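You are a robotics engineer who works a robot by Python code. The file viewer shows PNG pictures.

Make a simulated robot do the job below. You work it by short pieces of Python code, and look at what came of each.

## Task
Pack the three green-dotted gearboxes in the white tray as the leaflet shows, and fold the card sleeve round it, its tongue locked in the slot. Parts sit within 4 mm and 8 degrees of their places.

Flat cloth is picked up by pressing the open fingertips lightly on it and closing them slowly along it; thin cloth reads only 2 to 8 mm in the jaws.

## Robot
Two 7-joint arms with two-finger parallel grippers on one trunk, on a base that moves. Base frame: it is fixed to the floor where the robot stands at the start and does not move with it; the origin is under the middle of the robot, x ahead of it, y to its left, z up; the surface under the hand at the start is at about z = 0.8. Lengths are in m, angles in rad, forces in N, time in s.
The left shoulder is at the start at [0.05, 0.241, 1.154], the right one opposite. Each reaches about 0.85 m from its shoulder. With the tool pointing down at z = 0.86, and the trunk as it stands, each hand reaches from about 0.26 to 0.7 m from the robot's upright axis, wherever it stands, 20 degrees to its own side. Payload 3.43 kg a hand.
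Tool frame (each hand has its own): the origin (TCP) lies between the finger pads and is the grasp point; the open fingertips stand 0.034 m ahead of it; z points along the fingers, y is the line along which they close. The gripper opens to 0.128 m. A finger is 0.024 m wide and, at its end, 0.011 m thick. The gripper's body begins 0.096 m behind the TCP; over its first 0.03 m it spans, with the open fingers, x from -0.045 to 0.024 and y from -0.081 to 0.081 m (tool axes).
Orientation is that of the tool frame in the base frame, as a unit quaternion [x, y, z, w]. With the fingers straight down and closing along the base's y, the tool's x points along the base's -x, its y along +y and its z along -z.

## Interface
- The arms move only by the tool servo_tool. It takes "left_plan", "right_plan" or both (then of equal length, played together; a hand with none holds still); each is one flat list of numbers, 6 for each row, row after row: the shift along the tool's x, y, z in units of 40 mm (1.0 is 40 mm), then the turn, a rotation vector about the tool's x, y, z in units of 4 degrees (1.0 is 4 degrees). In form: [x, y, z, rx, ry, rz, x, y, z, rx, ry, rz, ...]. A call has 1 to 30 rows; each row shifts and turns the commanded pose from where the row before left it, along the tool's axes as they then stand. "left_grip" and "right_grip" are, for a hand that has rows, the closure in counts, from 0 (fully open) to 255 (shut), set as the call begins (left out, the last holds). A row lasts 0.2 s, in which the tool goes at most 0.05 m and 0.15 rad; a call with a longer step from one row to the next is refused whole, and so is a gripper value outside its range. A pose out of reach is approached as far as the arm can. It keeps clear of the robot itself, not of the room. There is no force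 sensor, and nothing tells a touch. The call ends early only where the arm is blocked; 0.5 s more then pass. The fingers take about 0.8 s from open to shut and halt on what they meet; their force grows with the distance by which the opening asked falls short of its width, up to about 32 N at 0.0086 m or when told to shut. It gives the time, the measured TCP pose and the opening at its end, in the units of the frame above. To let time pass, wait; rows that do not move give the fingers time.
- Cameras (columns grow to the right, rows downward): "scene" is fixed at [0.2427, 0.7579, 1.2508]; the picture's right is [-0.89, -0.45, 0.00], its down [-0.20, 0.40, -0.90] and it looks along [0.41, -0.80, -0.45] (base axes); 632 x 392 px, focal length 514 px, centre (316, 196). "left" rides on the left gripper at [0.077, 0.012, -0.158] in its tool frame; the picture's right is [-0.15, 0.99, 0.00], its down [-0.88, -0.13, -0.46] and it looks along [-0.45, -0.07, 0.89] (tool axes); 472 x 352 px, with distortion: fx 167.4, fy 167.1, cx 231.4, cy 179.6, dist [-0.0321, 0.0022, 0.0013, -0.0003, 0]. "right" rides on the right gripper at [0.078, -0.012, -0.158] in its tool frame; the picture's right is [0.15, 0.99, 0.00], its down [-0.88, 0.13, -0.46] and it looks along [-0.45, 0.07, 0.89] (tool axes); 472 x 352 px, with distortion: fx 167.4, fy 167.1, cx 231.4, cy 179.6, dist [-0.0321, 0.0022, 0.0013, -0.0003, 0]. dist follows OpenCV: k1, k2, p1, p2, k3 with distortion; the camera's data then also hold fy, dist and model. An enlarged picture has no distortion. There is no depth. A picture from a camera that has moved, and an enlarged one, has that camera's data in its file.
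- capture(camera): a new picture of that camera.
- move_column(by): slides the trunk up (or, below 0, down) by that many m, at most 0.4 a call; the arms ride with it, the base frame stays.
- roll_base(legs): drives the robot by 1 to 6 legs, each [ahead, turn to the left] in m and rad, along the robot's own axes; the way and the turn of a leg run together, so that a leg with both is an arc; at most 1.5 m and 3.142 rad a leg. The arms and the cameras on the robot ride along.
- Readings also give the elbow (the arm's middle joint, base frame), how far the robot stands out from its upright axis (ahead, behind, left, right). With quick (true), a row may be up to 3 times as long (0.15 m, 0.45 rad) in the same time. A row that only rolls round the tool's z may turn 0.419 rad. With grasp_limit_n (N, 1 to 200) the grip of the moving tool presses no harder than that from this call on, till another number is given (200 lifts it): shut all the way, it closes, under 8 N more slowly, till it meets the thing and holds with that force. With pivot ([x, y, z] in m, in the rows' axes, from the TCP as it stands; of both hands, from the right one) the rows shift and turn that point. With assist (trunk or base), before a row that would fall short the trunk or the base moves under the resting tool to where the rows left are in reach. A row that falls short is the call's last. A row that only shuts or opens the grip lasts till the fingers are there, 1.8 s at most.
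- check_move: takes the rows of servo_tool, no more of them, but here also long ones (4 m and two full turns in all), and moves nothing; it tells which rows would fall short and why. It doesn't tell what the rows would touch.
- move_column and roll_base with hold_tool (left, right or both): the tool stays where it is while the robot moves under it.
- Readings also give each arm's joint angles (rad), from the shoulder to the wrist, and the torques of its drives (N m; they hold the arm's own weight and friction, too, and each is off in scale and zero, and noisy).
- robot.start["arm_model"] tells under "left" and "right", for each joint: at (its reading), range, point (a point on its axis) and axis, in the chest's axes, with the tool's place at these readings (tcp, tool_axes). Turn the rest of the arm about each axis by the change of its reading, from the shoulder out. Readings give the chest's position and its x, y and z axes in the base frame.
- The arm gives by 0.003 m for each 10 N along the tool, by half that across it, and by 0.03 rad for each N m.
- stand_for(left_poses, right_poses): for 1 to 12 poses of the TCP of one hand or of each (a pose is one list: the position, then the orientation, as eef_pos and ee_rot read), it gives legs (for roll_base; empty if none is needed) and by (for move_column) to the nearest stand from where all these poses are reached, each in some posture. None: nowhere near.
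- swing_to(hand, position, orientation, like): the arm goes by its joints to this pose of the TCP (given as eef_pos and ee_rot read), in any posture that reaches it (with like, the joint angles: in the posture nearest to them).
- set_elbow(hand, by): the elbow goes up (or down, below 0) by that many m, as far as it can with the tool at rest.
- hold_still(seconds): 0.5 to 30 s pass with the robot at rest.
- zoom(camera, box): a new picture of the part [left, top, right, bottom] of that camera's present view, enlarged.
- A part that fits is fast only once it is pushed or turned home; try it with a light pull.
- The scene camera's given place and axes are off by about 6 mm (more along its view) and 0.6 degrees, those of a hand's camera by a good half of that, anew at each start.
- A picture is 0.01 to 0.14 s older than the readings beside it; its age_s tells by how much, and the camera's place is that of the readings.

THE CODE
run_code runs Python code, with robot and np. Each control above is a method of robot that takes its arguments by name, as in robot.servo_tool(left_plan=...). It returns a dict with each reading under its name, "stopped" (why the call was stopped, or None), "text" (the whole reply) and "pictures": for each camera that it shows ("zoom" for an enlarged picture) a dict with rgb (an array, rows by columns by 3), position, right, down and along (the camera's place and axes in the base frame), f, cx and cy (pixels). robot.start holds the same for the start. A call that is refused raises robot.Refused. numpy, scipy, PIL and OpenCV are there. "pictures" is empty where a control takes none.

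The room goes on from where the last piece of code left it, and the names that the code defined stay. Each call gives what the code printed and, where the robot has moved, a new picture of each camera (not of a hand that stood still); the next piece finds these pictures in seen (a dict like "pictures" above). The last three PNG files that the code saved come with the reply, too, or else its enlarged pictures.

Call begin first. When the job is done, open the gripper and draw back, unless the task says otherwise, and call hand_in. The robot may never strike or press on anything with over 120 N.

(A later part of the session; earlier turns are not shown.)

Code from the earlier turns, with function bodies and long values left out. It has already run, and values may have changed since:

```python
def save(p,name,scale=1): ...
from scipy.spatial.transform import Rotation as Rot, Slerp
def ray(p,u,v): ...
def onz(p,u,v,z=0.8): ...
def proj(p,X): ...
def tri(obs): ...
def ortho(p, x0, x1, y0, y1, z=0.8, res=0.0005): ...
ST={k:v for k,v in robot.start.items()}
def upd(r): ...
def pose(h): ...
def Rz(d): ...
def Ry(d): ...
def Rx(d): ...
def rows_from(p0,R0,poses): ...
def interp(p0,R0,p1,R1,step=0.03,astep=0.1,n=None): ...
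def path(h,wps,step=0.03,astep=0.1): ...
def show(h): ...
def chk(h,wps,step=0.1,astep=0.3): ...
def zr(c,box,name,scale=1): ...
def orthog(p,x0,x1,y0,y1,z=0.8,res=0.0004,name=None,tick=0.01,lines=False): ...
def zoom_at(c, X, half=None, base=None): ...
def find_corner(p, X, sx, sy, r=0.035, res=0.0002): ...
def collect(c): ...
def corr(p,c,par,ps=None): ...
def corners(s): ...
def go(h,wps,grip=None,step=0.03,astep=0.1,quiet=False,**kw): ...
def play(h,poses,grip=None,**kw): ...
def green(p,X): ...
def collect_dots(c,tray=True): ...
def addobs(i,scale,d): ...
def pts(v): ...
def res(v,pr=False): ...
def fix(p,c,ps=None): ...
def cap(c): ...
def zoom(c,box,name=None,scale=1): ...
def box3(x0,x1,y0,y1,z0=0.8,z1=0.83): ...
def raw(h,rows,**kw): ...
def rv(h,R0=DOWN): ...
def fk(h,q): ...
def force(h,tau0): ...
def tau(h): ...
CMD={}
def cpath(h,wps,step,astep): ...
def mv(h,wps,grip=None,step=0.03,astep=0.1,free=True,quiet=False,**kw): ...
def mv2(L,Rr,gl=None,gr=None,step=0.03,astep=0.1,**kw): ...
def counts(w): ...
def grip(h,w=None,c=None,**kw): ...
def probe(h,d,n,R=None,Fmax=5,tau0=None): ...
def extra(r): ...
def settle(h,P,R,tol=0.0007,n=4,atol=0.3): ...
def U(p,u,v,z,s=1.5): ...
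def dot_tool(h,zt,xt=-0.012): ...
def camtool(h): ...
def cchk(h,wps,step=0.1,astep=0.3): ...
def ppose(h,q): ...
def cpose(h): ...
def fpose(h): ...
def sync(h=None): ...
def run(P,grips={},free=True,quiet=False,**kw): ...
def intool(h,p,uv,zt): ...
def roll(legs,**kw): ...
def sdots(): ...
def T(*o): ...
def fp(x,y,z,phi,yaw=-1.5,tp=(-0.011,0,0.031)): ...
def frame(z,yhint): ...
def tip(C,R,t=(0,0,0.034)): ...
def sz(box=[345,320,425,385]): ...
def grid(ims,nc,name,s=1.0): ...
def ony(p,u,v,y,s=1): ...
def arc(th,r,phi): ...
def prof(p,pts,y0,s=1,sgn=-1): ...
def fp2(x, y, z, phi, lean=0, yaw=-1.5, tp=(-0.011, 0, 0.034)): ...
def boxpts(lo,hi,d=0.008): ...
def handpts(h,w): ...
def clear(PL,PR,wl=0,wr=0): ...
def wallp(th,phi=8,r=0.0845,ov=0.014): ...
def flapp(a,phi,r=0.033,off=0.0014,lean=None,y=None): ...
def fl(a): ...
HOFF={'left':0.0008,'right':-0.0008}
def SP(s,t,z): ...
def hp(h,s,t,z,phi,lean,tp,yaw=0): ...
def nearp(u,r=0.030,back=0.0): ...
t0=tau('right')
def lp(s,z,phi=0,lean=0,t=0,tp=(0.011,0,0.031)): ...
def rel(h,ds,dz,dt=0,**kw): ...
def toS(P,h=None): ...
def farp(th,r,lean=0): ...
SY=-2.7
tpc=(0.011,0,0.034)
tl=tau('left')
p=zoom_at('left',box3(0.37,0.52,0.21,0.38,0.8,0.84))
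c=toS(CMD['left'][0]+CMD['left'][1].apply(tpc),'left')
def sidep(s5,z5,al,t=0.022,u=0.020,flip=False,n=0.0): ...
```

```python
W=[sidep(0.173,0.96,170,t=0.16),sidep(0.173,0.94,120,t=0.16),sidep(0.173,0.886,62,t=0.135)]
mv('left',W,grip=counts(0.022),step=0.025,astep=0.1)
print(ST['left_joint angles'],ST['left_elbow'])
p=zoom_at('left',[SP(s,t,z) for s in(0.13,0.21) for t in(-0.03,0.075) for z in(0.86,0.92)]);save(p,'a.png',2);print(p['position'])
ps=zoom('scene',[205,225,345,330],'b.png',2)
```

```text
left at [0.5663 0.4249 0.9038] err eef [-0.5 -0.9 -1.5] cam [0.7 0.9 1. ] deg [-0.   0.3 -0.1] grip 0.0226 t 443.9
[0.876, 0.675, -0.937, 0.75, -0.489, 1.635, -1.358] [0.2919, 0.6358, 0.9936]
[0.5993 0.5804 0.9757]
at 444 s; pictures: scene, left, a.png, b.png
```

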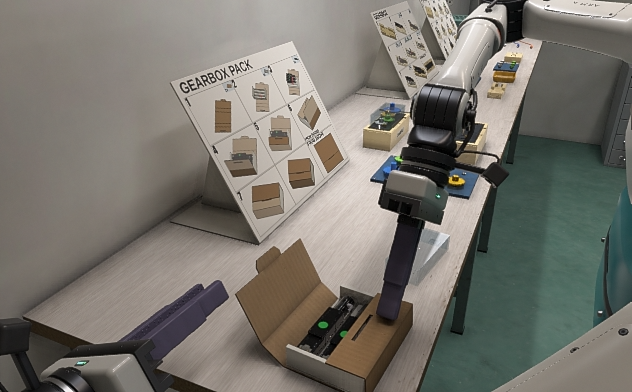

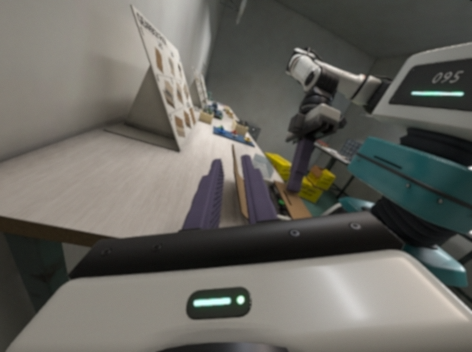

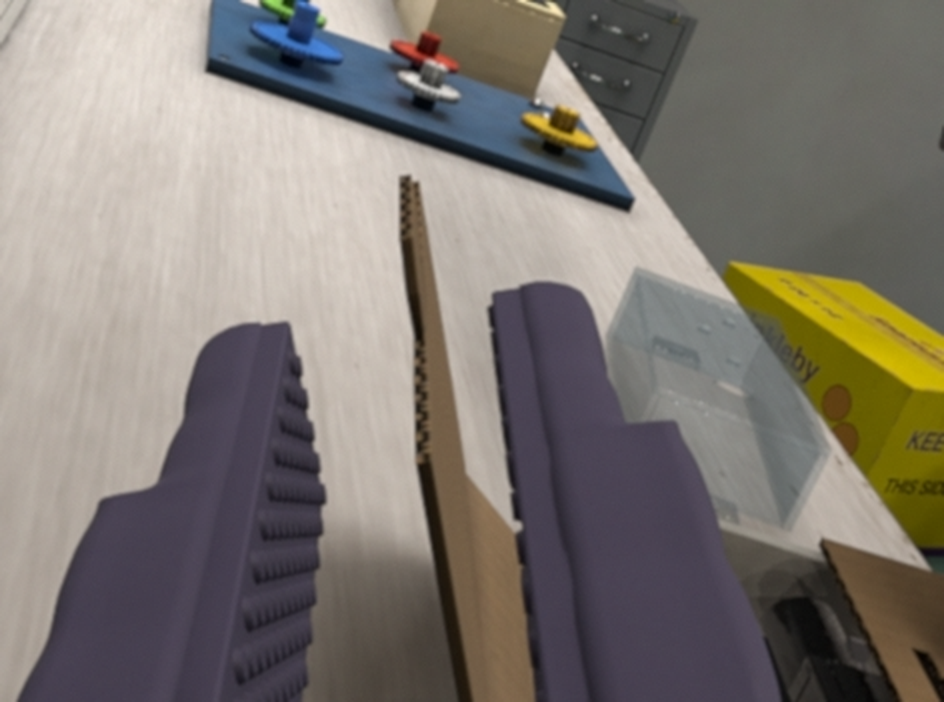

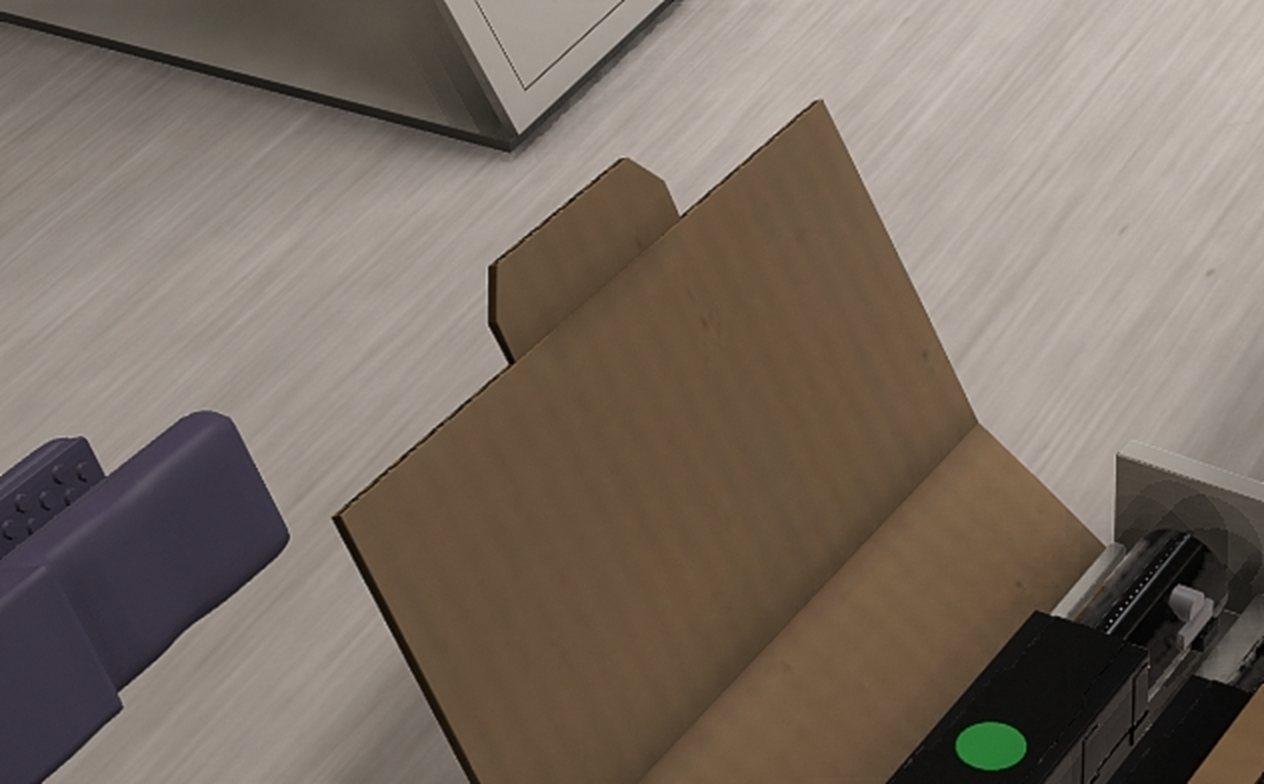

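```python
tq,Rq=ppose('left',robot.capture(camera='left')['pictures']['left'])
for n,o in dict(corner=((ps,337,517,2),(p,424,462,2)),tipL=((ps,493,266,2),(p,406,238,2)),tipR=((ps,624,158,2),(p,405,178,2)),baseL=((ps,511,362,2),(p,419,338,2)),c4R=((ps,978,422,2),(p,467,476,2))).items():
    X,e=T(*o);print(n,toS(X,'left'),'tool',Rq.inv().apply(X-tq),np.round(e,4))
print(toS(tq,'left'),toS(CMD['left'][0],'left'))
```

```text
corner [0.1723 0.0718 0.8835] tool [-0.0237 -0.0007  0.0641] [0.0003 0.0003]
tipL [0.1801 0.0169 0.898 ] tool [-0.0072 -0.0008  0.119 ] [0.0005 0.0005]
tipR [ 0.1801 -0.0236  0.8977] tool [-0.0074 -0.0012  0.1595] [0.0004 0.0004]
baseL [0.1728 0.0228 0.8841] tool [-0.0229 -0.001   0.1131] [0.0004 0.0004]
c4R [ 0.1369 -0.0783  0.8211] tool [-0.0954  0.0004  0.2142] [0.0001 0.0001]
[0.1831 0.1359 0.9046] [0.1825 0.1351 0.9037]
at 444 s; pictures: none, as the robot has not moved
```

```python
S5,Z5=0.1722,0.8833
mv('left',[sidep(S5,Z5,62,t=0.11),sidep(S5,Z5,62,t=0.019)],step=0.008,free=False)
ps=zoom('scene',[205,225,345,330],'a.png',1.5)
grip('left',c=255,grasp_limit_n=32);upd(robot.hold_still(seconds=0.6));print(ST['left_grip_width'])
tl=tau('left')
p=zoom_at('left',[SP(s,t,z) for s in(0.15,0.20) for t in(-0.03,0.075) for z in(0.87,0.91)]);save(p,'b.png',2)
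ps=zoom('scene',[205,225,345,330],'c.png',1.5)
```

```text
left at [0.5598 0.3079 0.9012] err eef [-1.  -1.3 -0.2] cam [ 0.6 -0.8  0.4] deg [ 0.1  0.1 -0.1] grip 0.0226 t 447.4
left grip 0.0018 None
0.0018
at 449 s; pictures: scene, left, a.png, b.png, c.png
```

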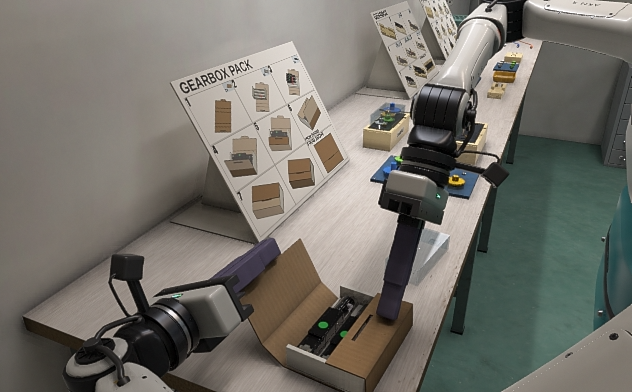

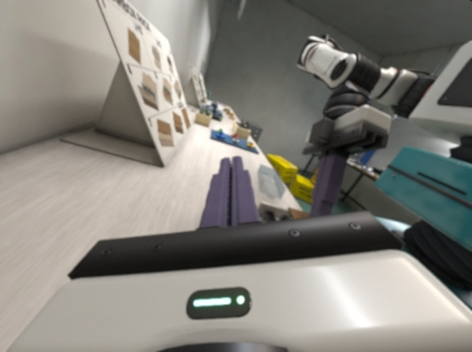

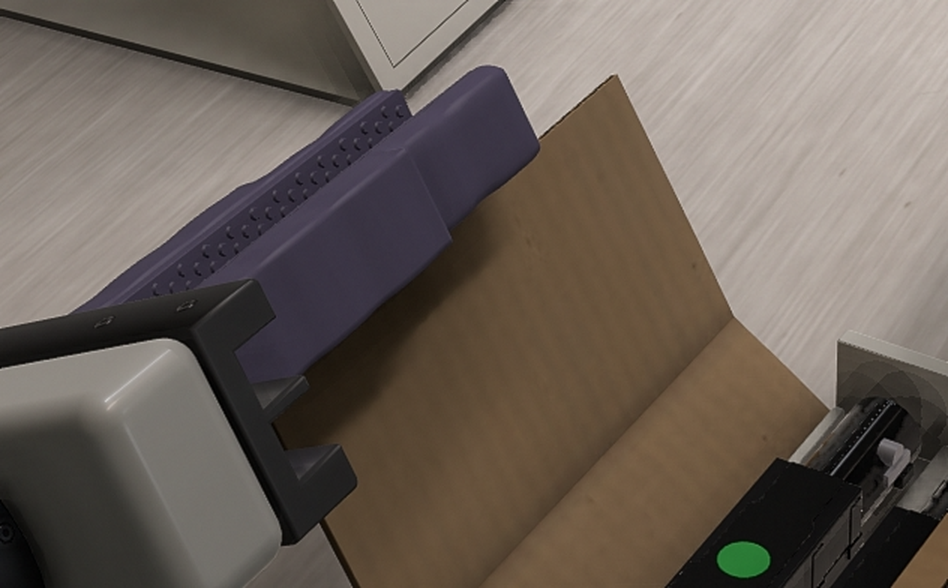

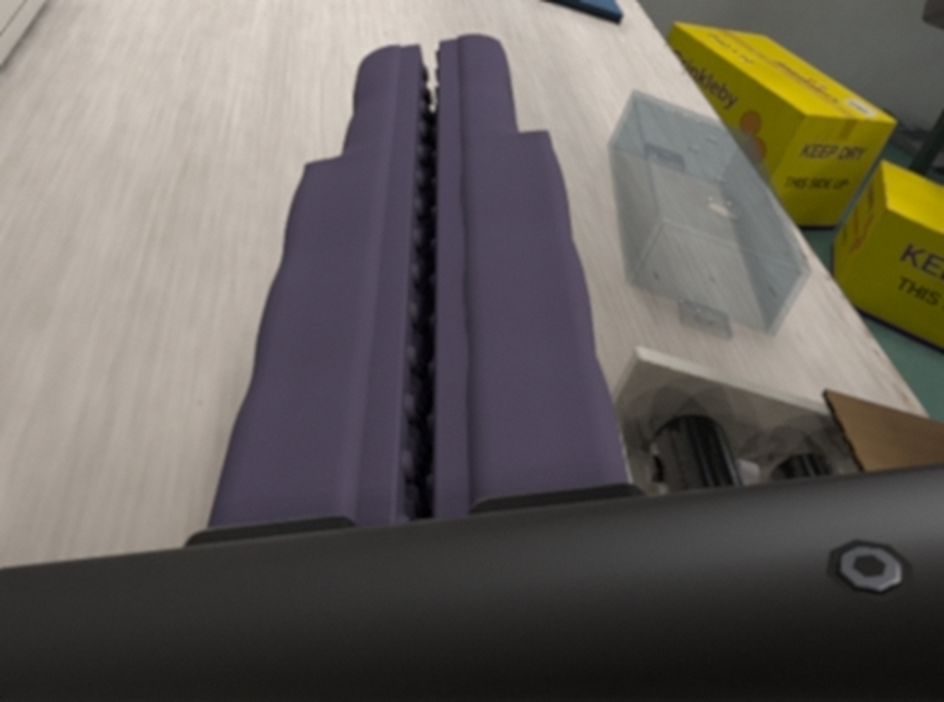

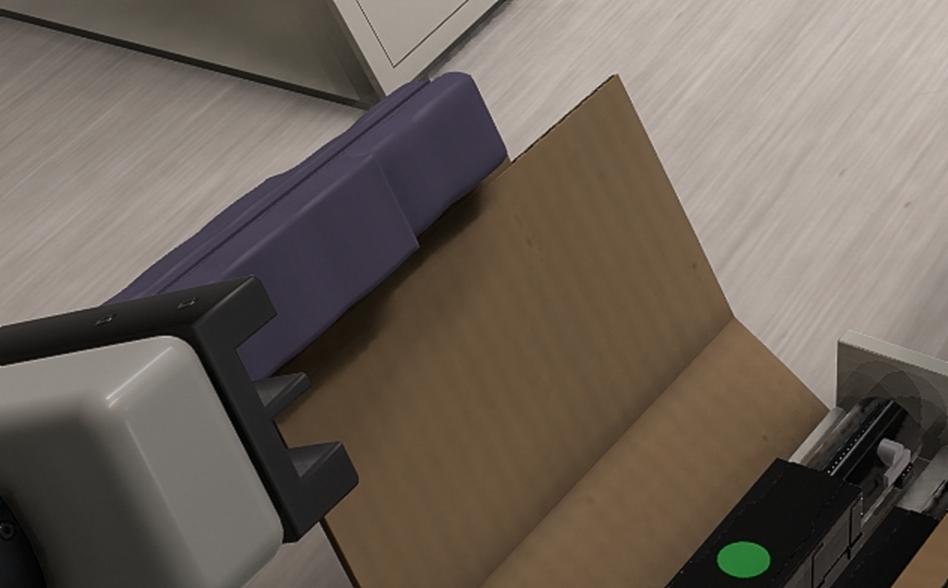

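```python
S5b,Z5b=0.158,0.8962
def sp(u,al): return sidep(S5+(S5b-S5)*u,Z5+(Z5b-Z5)*u+0.002*4*u*(1-u),al,t=0.019)
ims=[];B=[215,215,365,360]
for seq in([(0.25,66),(0.5,71),(0.75,77),(1,84)],[(1,a) for a in(90,96,102,108,114)],[(1,a) for a in(120,126,132,138,144)]):
    mv('left',[sp(*x) for x in seq],step=0.004,astep=0.06,free=False,quiet=True);print(seq[-1],ST['left_grip_width'],np.round((pose('left')[0]-CMD['left'][0])*1000,1),np.round(tau('left')-tl,2),sdots()[:1]);ims.append(sz(B))
grid([p['rgb'] for p in ims],2,'a.png',1.2)
```

```text
(1, 84) 0.0017 [-1.1 -1.2 -1.9] [ 0.42  0.66  1.84  0.16  0.67 -0.37 -0.09] [array([0.4612, 0.3081])]
(1, 114) 0.0018 [-0.9 -1.7 -2. ] [ 0.09  0.97  1.17  0.82  0.52 -0.1  -0.1 ] [array([0.4615, 0.3086])]
(1, 144) 0.0018 [-0.4 -1.8 -0.3] [-0.48  0.27  1.26  1.23  0.62 -0.15 -0.09] [array([0.4617, 0.3085])]
at 456 s; pictures: scene, left, a.png
```

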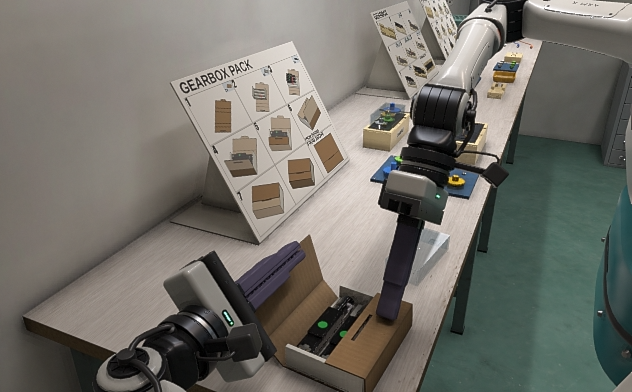

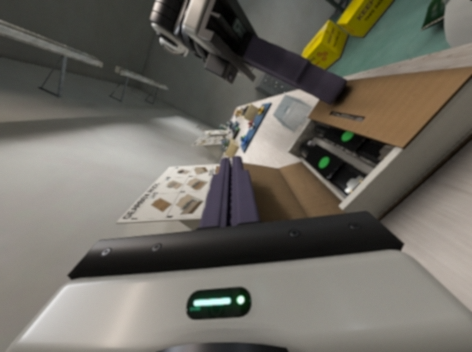

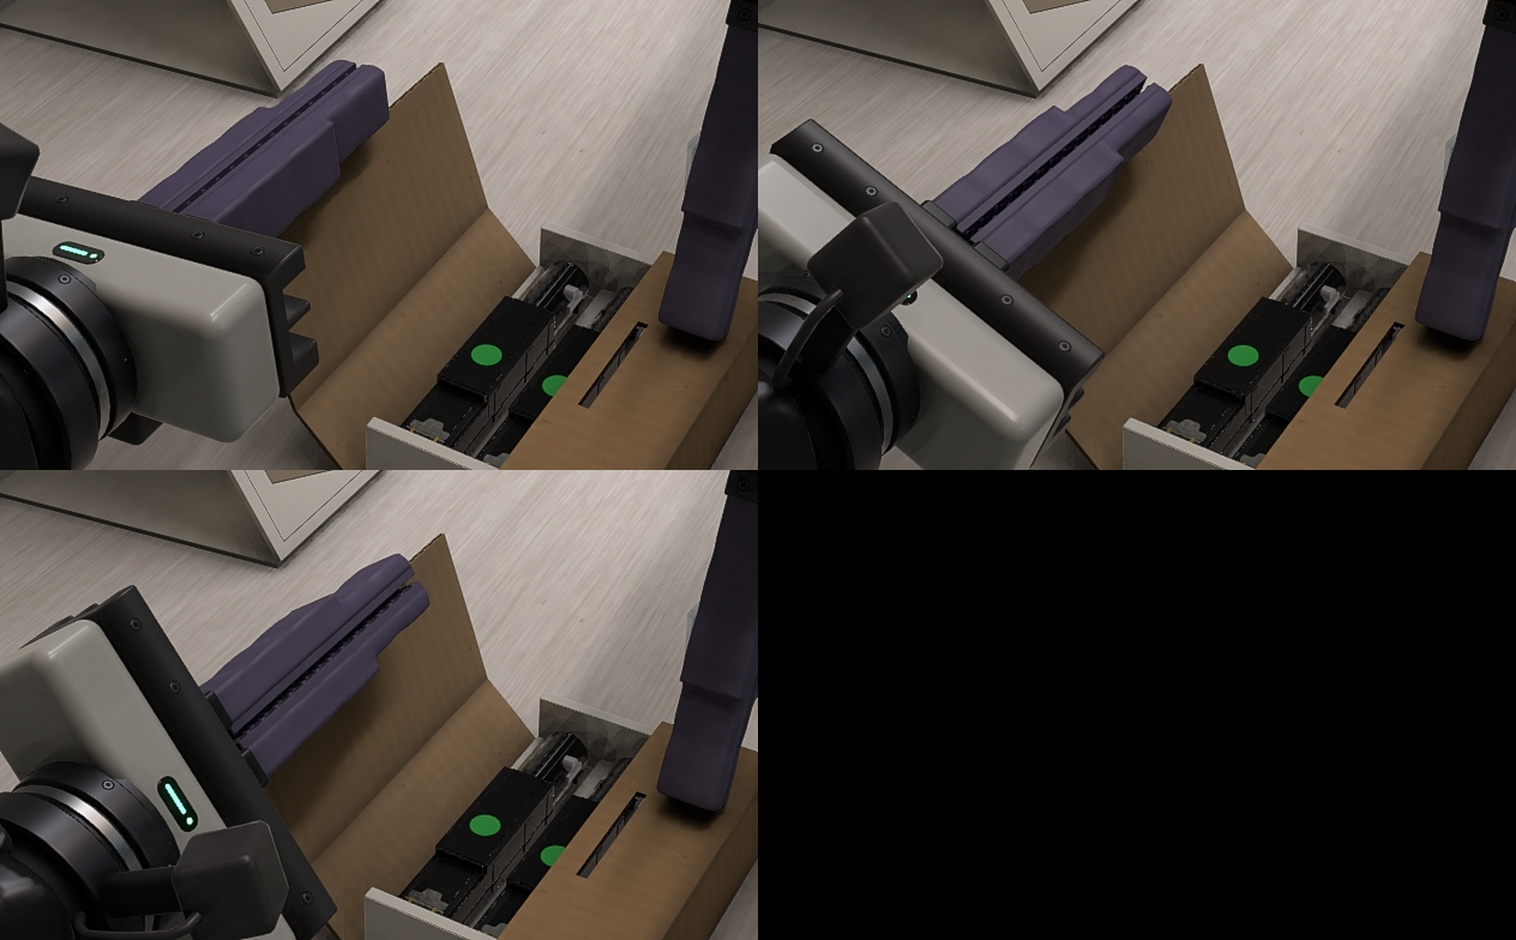

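```python
ims=[]
for seq in([(1,a) for a in(150,156,162,168)],[(1,a) for a in(172,176)],[(1,a) for a in(179,181)]):
    mv('left',[sp(*x) for x in seq],step=0.004,astep=0.05,free=False,quiet=True);print(seq[-1],ST['left_grip_width'],np.round((pose('left')[0]-CMD['left'][0])*1000,1),np.round(tau('left')-tl,2),ST['left_joint angles'][6],sdots()[:1])
    p=zoom_at('left',[SP(s,t,z) for s in(0.12,0.17) for t in(-0.08,0.075) for z in(0.82,0.91)]);ims.append(p)
save(ims[-1],'a.png',2)
ps=zoom('scene',[215,215,365,360],'b.png',2)
```

```text
(1, 168) 0.0017 [-0.4 -1.8 -0.9] [-0.38  1.08  0.47  0.93  0.23 -0.21  0.01] -2.997 [array([0.4615, 0.3092])]
(1, 176) 0.0018 [ 1.  -1.9 -2.6] [-1.57  0.02 -1.33  1.48 -0.16 -0.28 -0.14] -3.007 [array([0.4615, 0.3093])]
(1, 181) 0.0017 [-1.4 -0.8 -2.2] [-1.37 -2.41 -5.07  1.69 -0.34 -0.52  0.01] -3.007 [array([0.4635, 0.3094])]
at 461 s; pictures: scene, left, a.png, b.png
```

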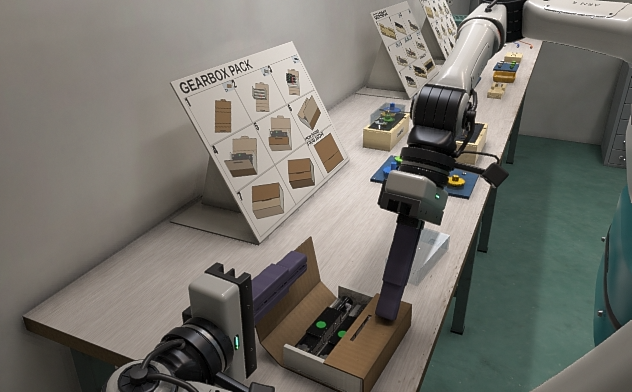

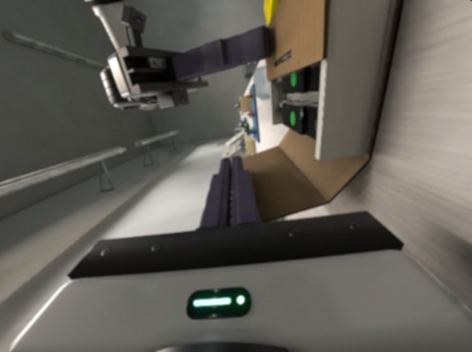

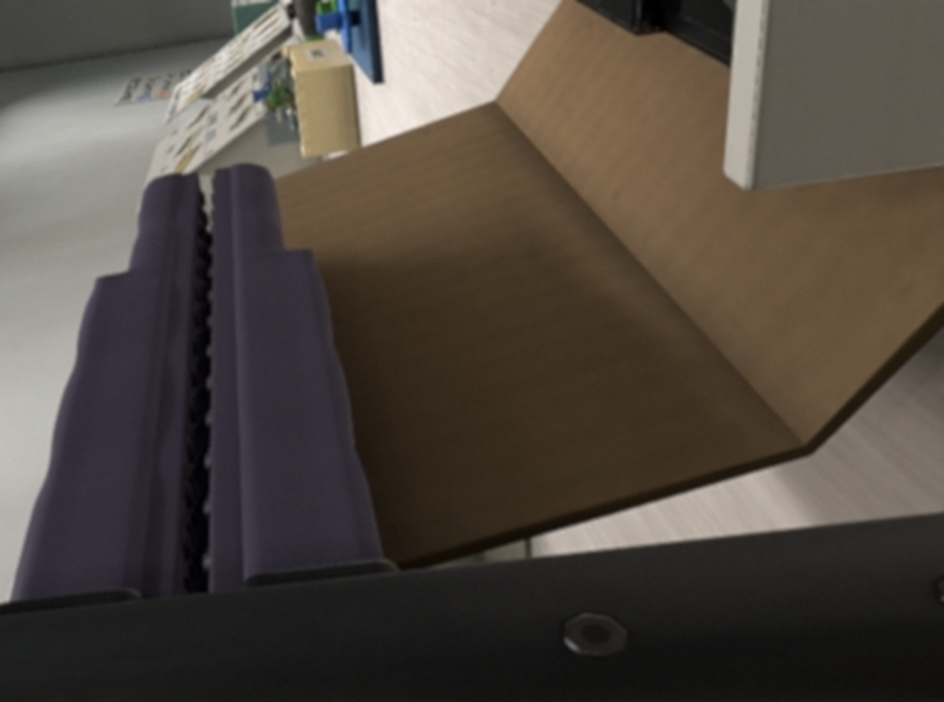

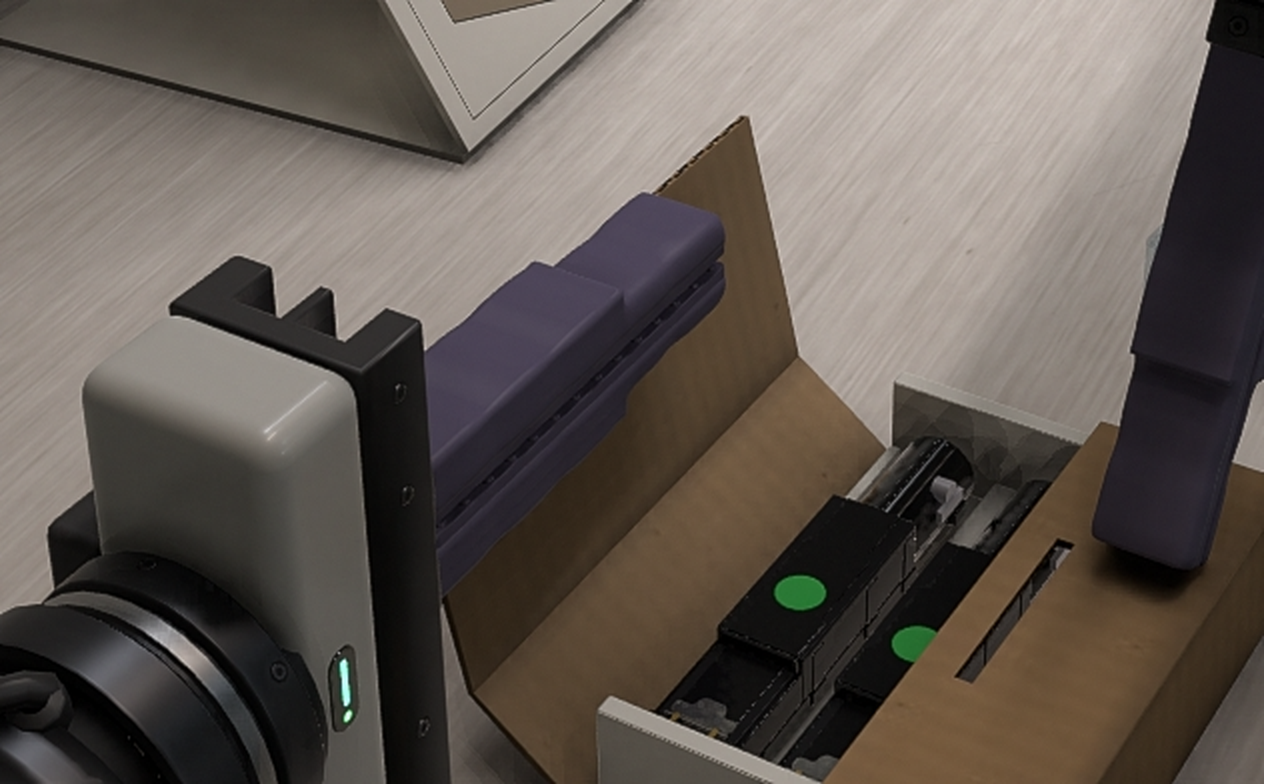

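```python
mv('left',[sp(1,a) for a in(176,170,164,158,152)]+[sidep(0.164,0.892,148,t=0.019)],step=0.004,astep=0.06,free=False)
grip('left',0.016)
mv('left',[sidep(0.166,0.891,148,t=0.06),sidep(0.166,0.891,148,t=0.135)],step=0.01,free=False)
mv('left',[sidep(0.20,0.90,150,t=0.135)],grip=counts(0.06),step=0.01)
p=zoom_at('left',[SP(s,t,z) for s in(0.12,0.19) for t in(-0.08,0.075) for z in(0.82,0.91)]);save(p,'a.png',2)
ps=zoom('scene',[215,215,365,360],'b.png',2)
```

```text
left at [0.5256 0.3082 0.9024] err eef [-0.7 -2.7 -0.1] cam [ 1.  -1.9 -0.3] deg [ 0.1 -0.3  0. ] grip 0.0017 t 463.9
left grip 0.0153 None
left at [0.5323 0.425  0.9012] err eef [-1.5 -1.4 -0.2] cam [ 0.2 -1.2 -0.5] deg [ 0.1 -0.4 -0. ] grip 0.0153 t 467.7
left at [0.5659 0.4236 0.9102] err eef [-0.7 -0.6 -0.9] cam [-0.2 -1.3  0.7] deg [ 0.1 -0.  -0.2] grip 0.0606 t 469.1
at 469 s; pictures: scene, left, a.png, b.png
```

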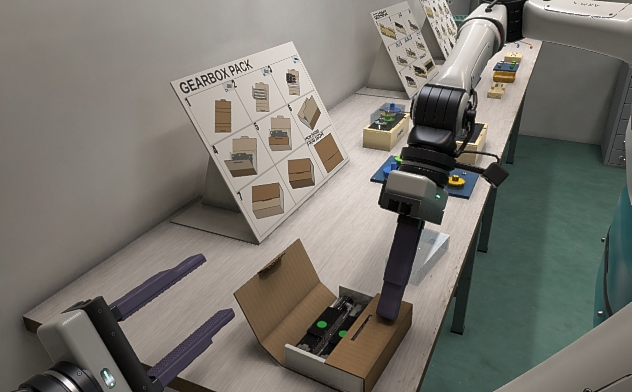

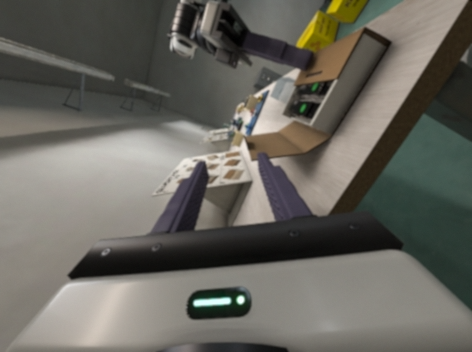

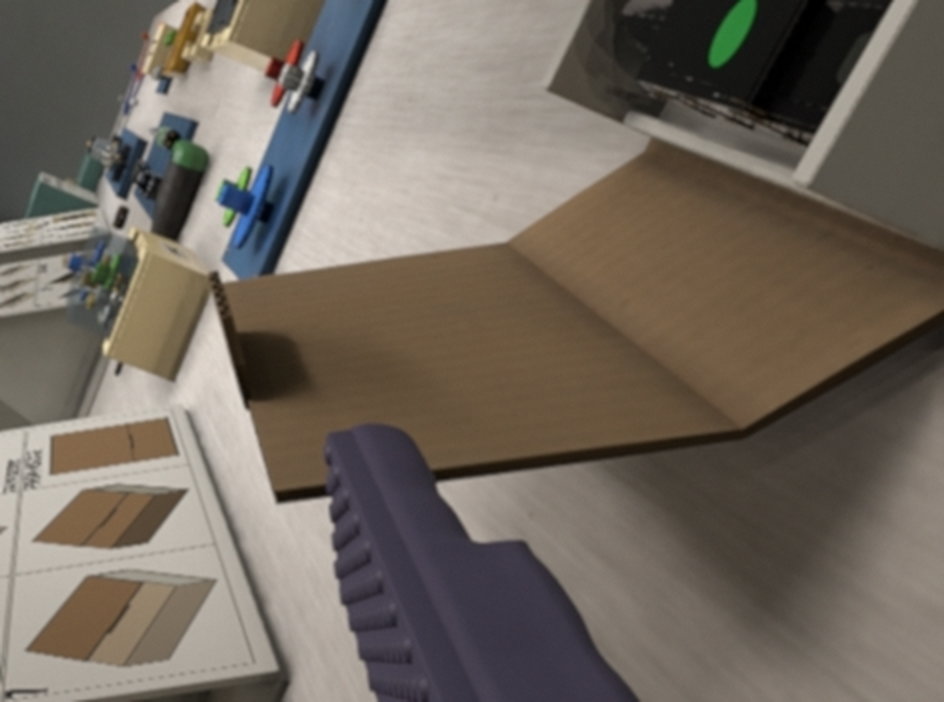

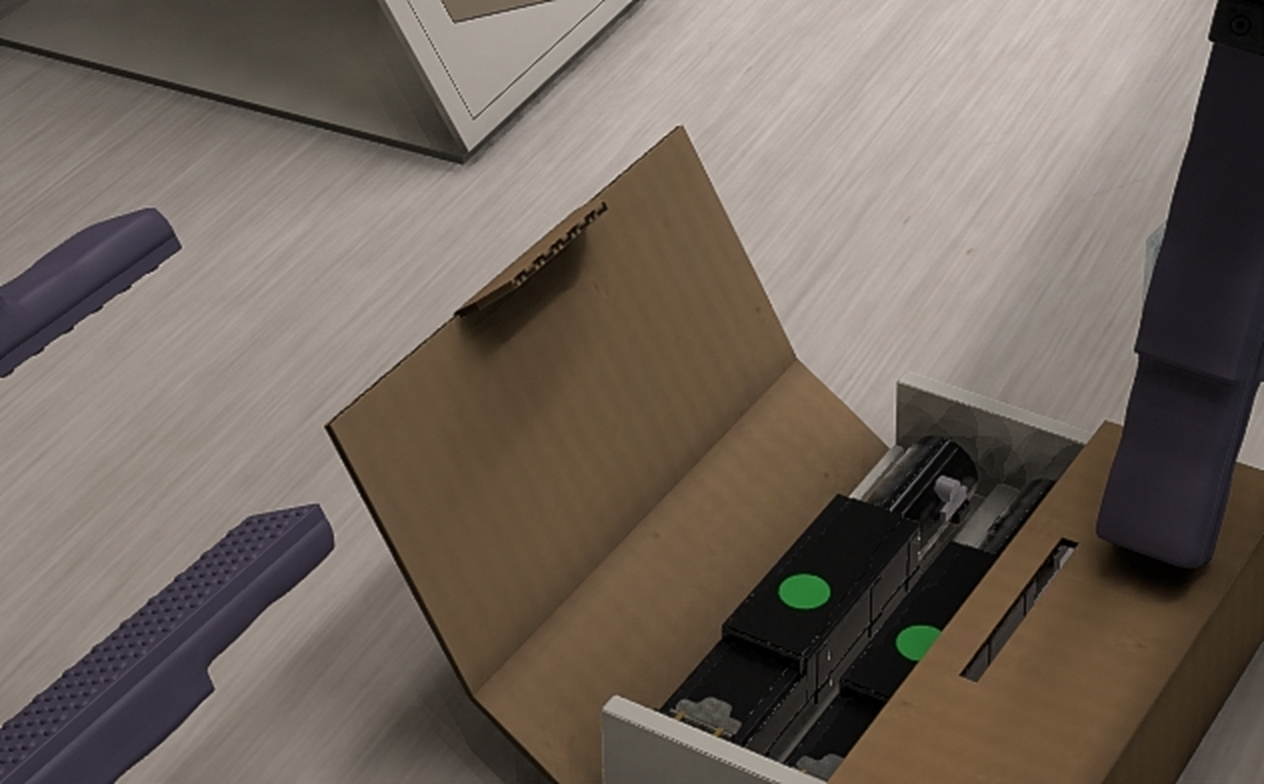

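```python
X={}
for n,o in dict(corner=((ps,328,427,2),(p,277,497,2)),c4=((ps,472,699,2),(p,741,432,2)),baseL=((ps,458,315,2),(p,248,406,2)),tipL=((ps,514,279,2),(p,235,334,2)),tipR=((ps,605,207,2),(p,214,273,2))).items():
    x,e=T(*o);X[n]=toS(x,'left');print(n,X[n],np.round(e,4))
def ang(a,b): return np.degrees(np.arctan2(b[2]-a[2],b[0]-a[0]))
print(ang(X['c4'],X['corner']),ang(X['corner'],X['tipL']),ang(X['baseL'],X['tipL']),ang(X['baseL'],X['tipR']))
```

```text
corner [0.1756 0.0724 0.8839] [0.0013 0.0013]
c4 [0.1403 0.0713 0.8206] [0.0014 0.0014]
baseL [0.1756 0.0227 0.8842] [0.0014 0.0014]
tipL [0.1666 0.0113 0.8903] [0.0009 0.0009]
tipR [ 0.1626 -0.022   0.8937] [0.0013 0.0013]
60.84288345974626 144.56399850106231 145.77441212711093 143.88327176801587
at 469 s; pictures: none, as the robot has not moved
```

```python
def ont(p,u,v,t,s=1,h='left'):
    o,d=ray(p,(u+.5)/s-.5,(v+.5)/s-.5);o=toS(o,h);d=Rz(SY).inv().apply(d);return o+d*(t-o[1])/d[1]
print(ont(ps,328,427,0.0718,2),ont(ps,458,315,0.0225,2),ont(ps,514,279,0.0167,2),ont(ps,605,207,-0.0225,2))
print(ont(p,277,497,0.0718,2),ont(p,248,406,0.0225,2),ont(p,235,334,0.0167,2),ont(p,214,273,-0.0225,2))
S5,Z5=0.1745,0.8835
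mv('left',[sidep(S5,Z5,145,t=0.13,u=0.023)],grip=counts(0.016),step=0.01)
p=zoom_at('left',[SP(s,t,z) for s in(0.15,0.19) for t in(-0.04,0.11) for z in(0.87,0.90)]);save(p,'a.png',2)
ps=zoom('scene',[215,225,325,310],'b.png',2)
```

```text
[0.175  0.0718 0.8826] [0.1745 0.0225 0.8832] [0.162  0.0167 0.8942] [ 0.1618 -0.0225  0.8925]
[0.1769 0.0718 0.8845] [0.1768 0.0225 0.885 ] [0.1663 0.0167 0.8917] [ 0.1637 -0.0225  0.8944]
left at [0.5392 0.4208 0.8962] err eef [-0.5  0.4 -1.1] cam [ 0.5 -0.5 -0.1] deg [ 0.4  0.1 -0. ] grip 0.0162 t 470.3
at 470 s; pictures: scene, left, a.png, b.png
```

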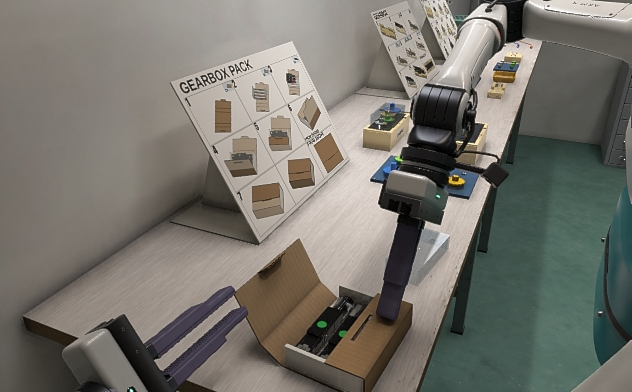

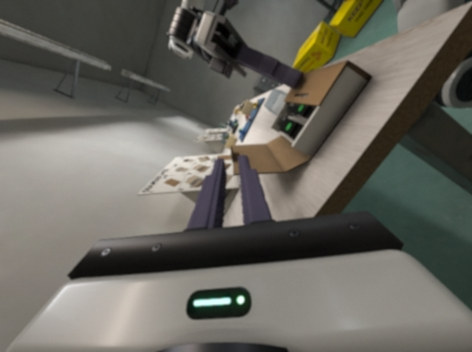

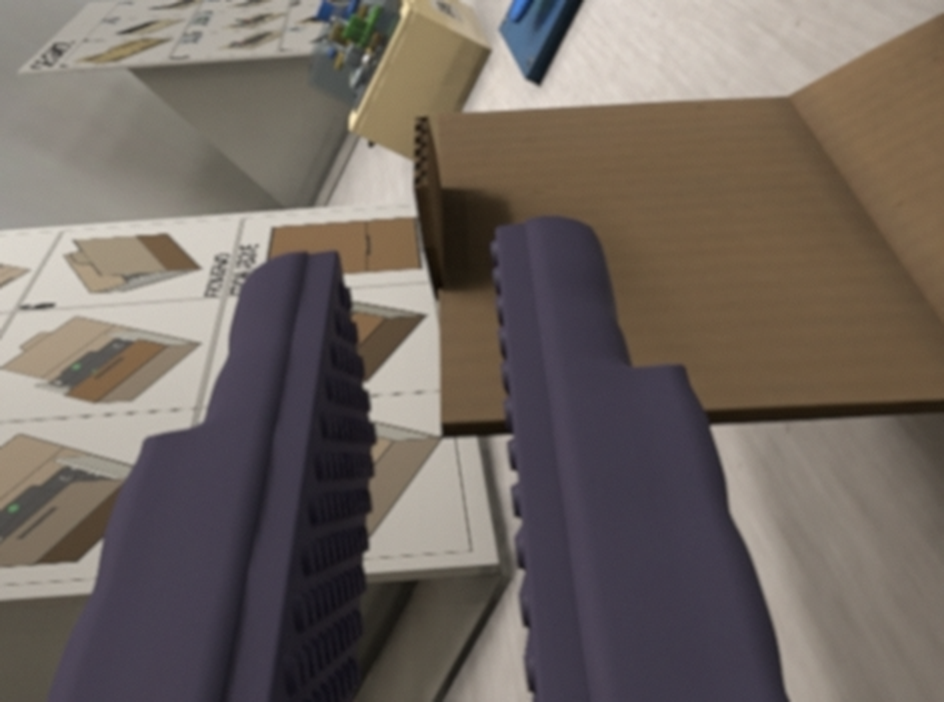

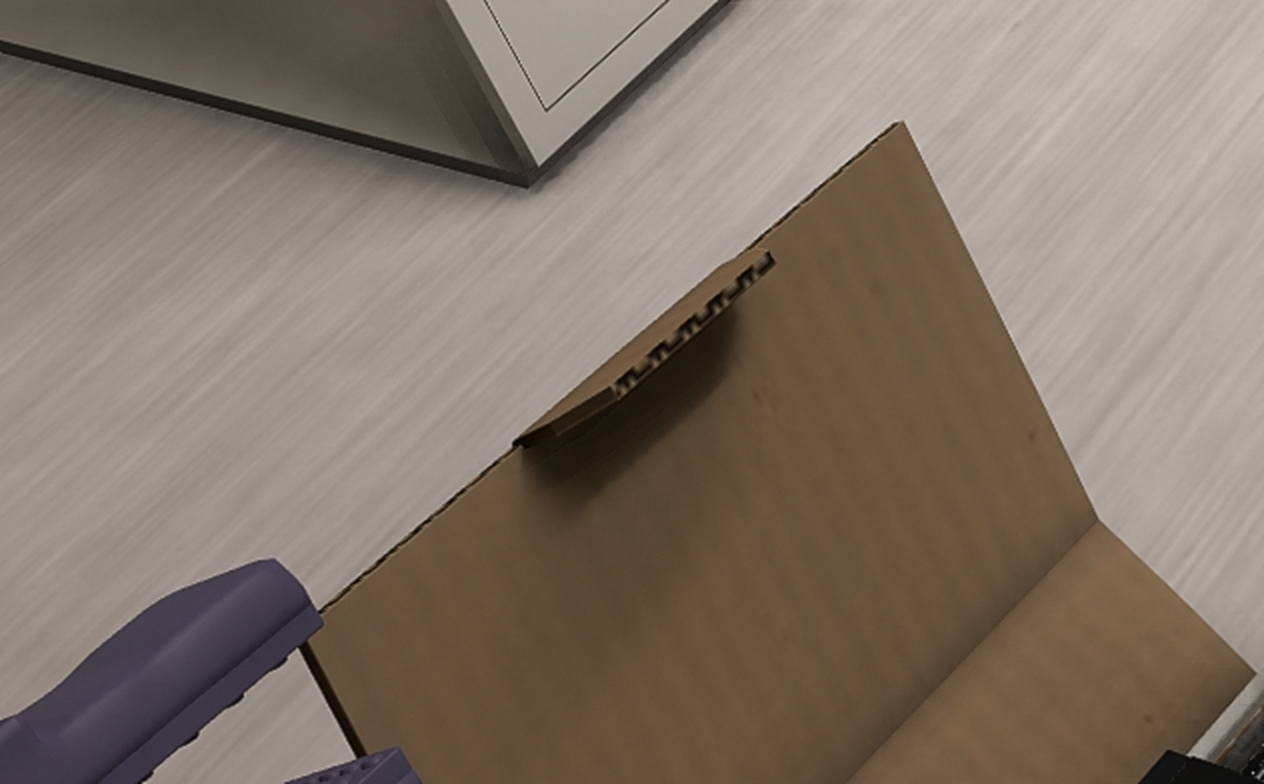

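```python
tq,Rq=ppose('left',robot.capture(camera='left')['pictures']['left'])
for n,a in dict(corner=(442,430,0.0718),base=(438,290,0.0225),tipL=(422,186,0.0167),tipR=(422,120,-0.0225)).items():
    q=ont(p,*a,2);Xw=SP(q[0]+HOFF['left'],q[1],q[2]);print(n,q,Rq.inv().apply(Xw-tq))
for n,o in dict(tipL=((ps,616,391,2),(p,422,186,2)),tipR=((ps,772,257,2),(p,422,120,2)),base=((ps,517,444,2),(p,438,290,2))).items():
    x,e=T(*o);print(n,toS(x,'left'),Rq.inv().apply(x-tq),np.round(e,4))
```

```text
corner [0.1773 0.0718 0.8842] [-0.0241 -0.0024  0.0578]
base [0.1764 0.0225 0.8849] [-0.0229 -0.0027  0.1071]
tipL [0.164  0.0167 0.8938] [-0.0077 -0.0029  0.1129]
tipR [ 0.1643 -0.0225  0.8937] [-0.0078 -0.0032  0.1521]
tipL [0.1632 0.0163 0.8931] [-0.0073 -0.0019  0.1133] [0.0011 0.0011]
tipR [ 0.1635 -0.0237  0.8928] [-0.0076 -0.0021  0.1533] [0.0013 0.0013]
base [0.1751 0.0236 0.8846] [-0.022  -0.0017  0.106 ] [0.001 0.001]
at 470 s; pictures: none, as the robot has not moved
```

```python
S5,Z5=0.1758,0.8846;UU=0.0228;TT=0.019
mv('left',[sidep(S5,Z5,143,t=0.115,u=UU),sidep(S5,Z5,143,t=TT,u=UU)],step=0.008,free=False)
grip('left',c=255,grasp_limit_n=32);upd(robot.hold_still(seconds=0.6));print(ST['left_grip_width'])
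assert ST['left_grip_width']>0.001
tl=tau('left')
S5b,Z5b=0.162,0.8955
def sp(u,al): return sidep(S5+(S5b-S5)*u,Z5+(Z5b-Z5)*u+0.001*4*u*(1-u),al,t=TT,u=UU)
for seq in([(0.25,146),(0.5,150),(0.75,154),(1,158)],[(1,a) for a in(162,166,170)],[(1,a) for a in(173,176)],[(1,179)],[(1,181.5)]):
    mv('left',[sp(*x) for x in seq],step=0.004,astep=0.05,free=False,quiet=True);print(seq[-1],ST['left_grip_width'],np.round((pose('left')[0]-CMD['left'][0])*1000,1),np.round(tau('left')-tl,2),ST['left_joint angles'][6],sdots()[:1])
    ps=zoom('scene',[215,215,365,360]);
    if ST['left_grip_width']<0.001:break
save(ps,'b.png',2)
p=zoom_at('left',[SP(s,t,z) for s in(0.12,0.17) for t in(-0.08,0.075) for z in(0.82,0.91)]);save(p,'a.png',2)
```

```text
left at [0.5373 0.3104 0.8993] err eef [ 0.9  0.1 -0. ] cam [1.9 0.6 1.5] deg [-0.2  0.  -0. ] grip 0.0162 t 473.4
left grip 0.0013 None
0.0012
(1, 158) 0.0012 [-0.1 -0.1  0.1] [ 0.13 -0.65 -0.31  0.29  0.07 -0.42 -0.06] -2.628 [array([0.4627, 0.3078])]
(1, 170) 0.0012 [-0.   0.6 -1.4] [ 0.2  -0.25 -0.45  0.39  0.07 -0.29 -0.09] -2.845 [array([0.4627, 0.3079])]
(1, 176) 0.0012 [-1.3  0.1 -0.5] [ 0.54  0.34 -0.37  0.6   0.32 -0.28 -0.05] -2.955 [array([0.4627, 0.3079])]
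(1, 179) 0.0012 [-2.4  0.1  1.2] [-0.37 -0.54  0.02  0.4   0.25 -0.05 -0.13] -3.009 [array([0.4628, 0.3071])]
(1, 181.5) 0.0012 [-2.2 -0.2  0.9] [ 0.61 -0.68 -2.08  0.37  0.38 -0.49 -0.06] -3.011 [array([0.4631, 0.3079])]
at 481 s; pictures: scene, left, b.png, a.png
```

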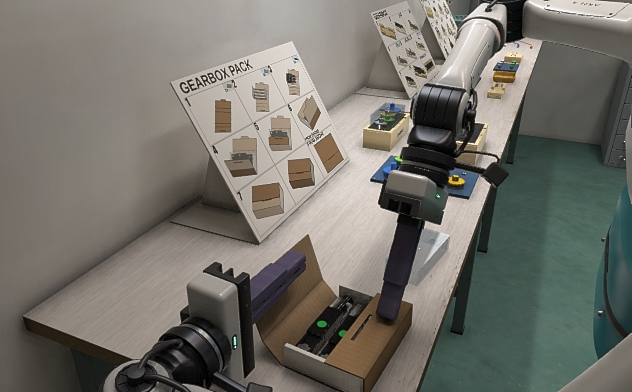

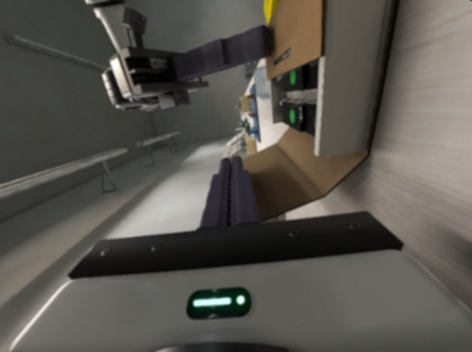

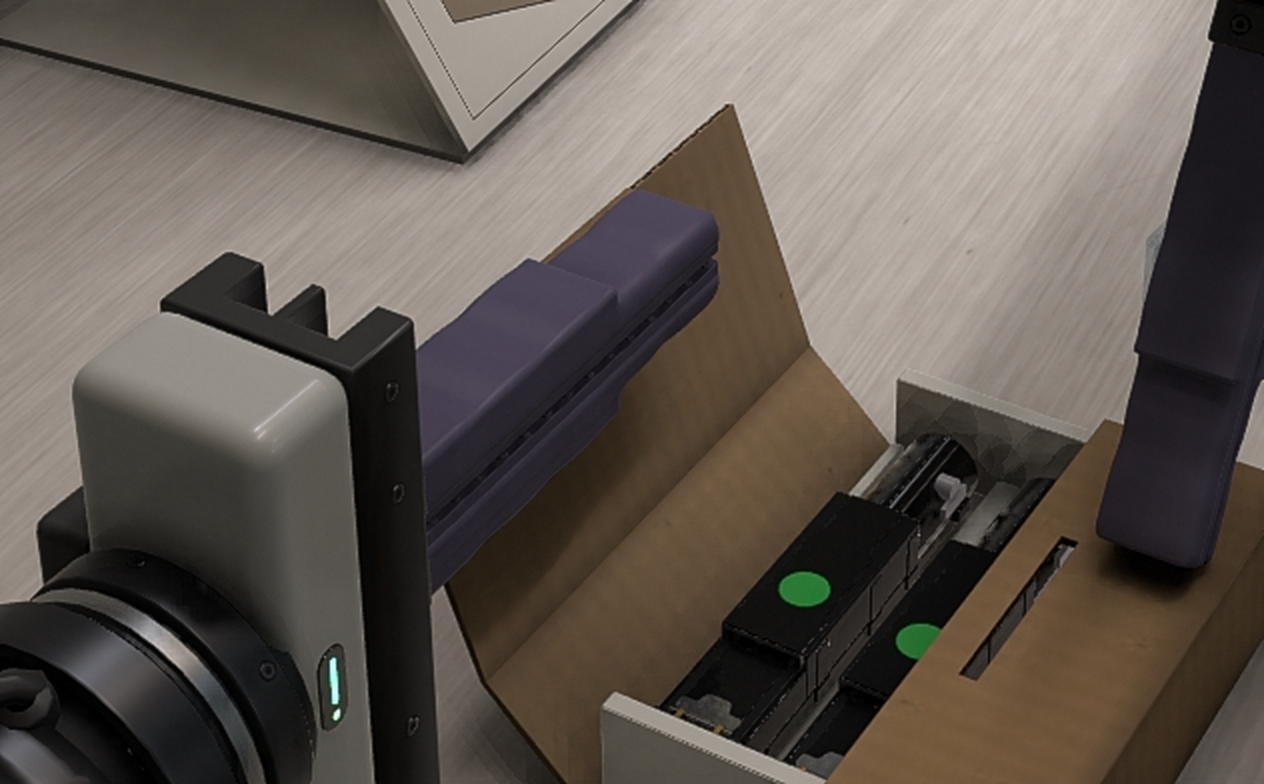

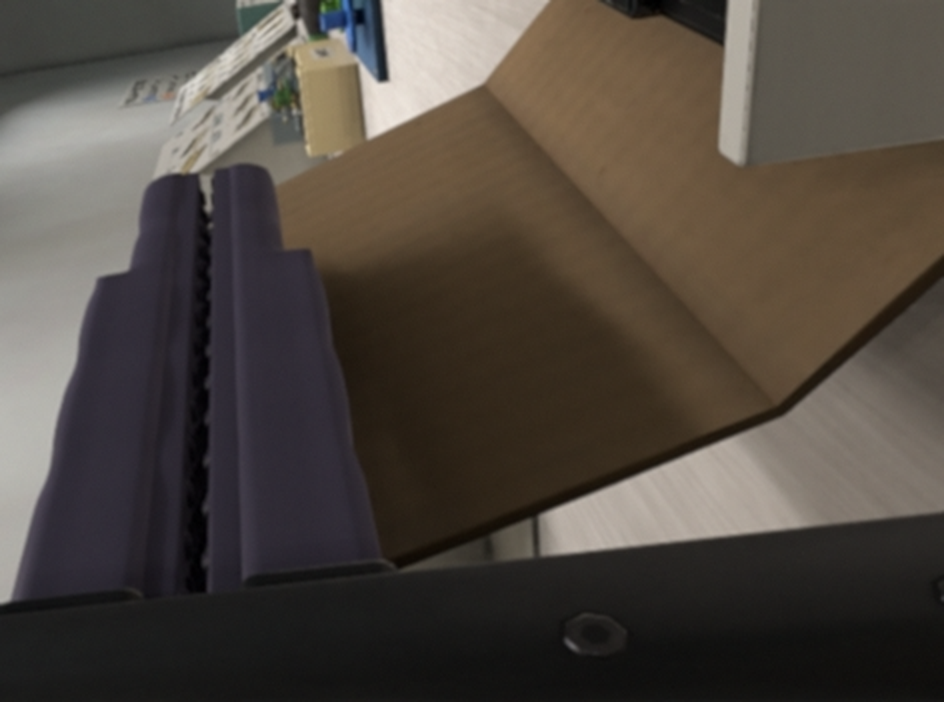

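```python
mv('left',[sp(1,178),sp(0.85,173),sp(0.7,168),sp(0.5,163),sp(0.3,158),sp(0.1,154)],step=0.004,astep=0.06,free=False)
grip('left',0.016)
mv('left',[sidep(S5-0.001,Z5+0.001,154,t=0.06,u=UU),sidep(S5-0.001,Z5+0.001,154,t=0.135,u=UU)],step=0.01,free=False)
mv('left',[sidep(S5-0.001,Z5+0.001,152,t=0.135,u=0.0)],grip=counts(0.08),step=0.01);grip('left',0.08)
p=zoom_at('left',[SP(s,t,z) for s in(0.13,0.19) for t in(-0.04,0.075) for z in(0.82,0.90)]);save(p,'a.png',2)
ps=zoom('scene',[215,235,345,370],'b.png',2)
```

```text
left at [0.5307 0.3115 0.8968] err eef [-1.2  1.1 -0.5] cam [-1.5  1.6  1.5] deg [-0.1  0.9 -0.1] grip 0.0012 t 483.9
left grip 0.0166 None
left at [0.5372 0.4245 0.8959] err eef [-0.9 -1.8 -1.3] cam [-0.6 -1.4  1.1] deg [-0.1  0.8 -0.1] grip 0.0166 t 488.2
left at [0.5566 0.4244 0.8865] err eef [-1.2 -0.9  0.6] cam [-2.1 -0.4  1.1] deg [ 0.2  0.8 -0.2] grip 0.0796 t 489.3
left grip 0.0796 None
at 490 s; pictures: scene, left, a.png, b.png
```

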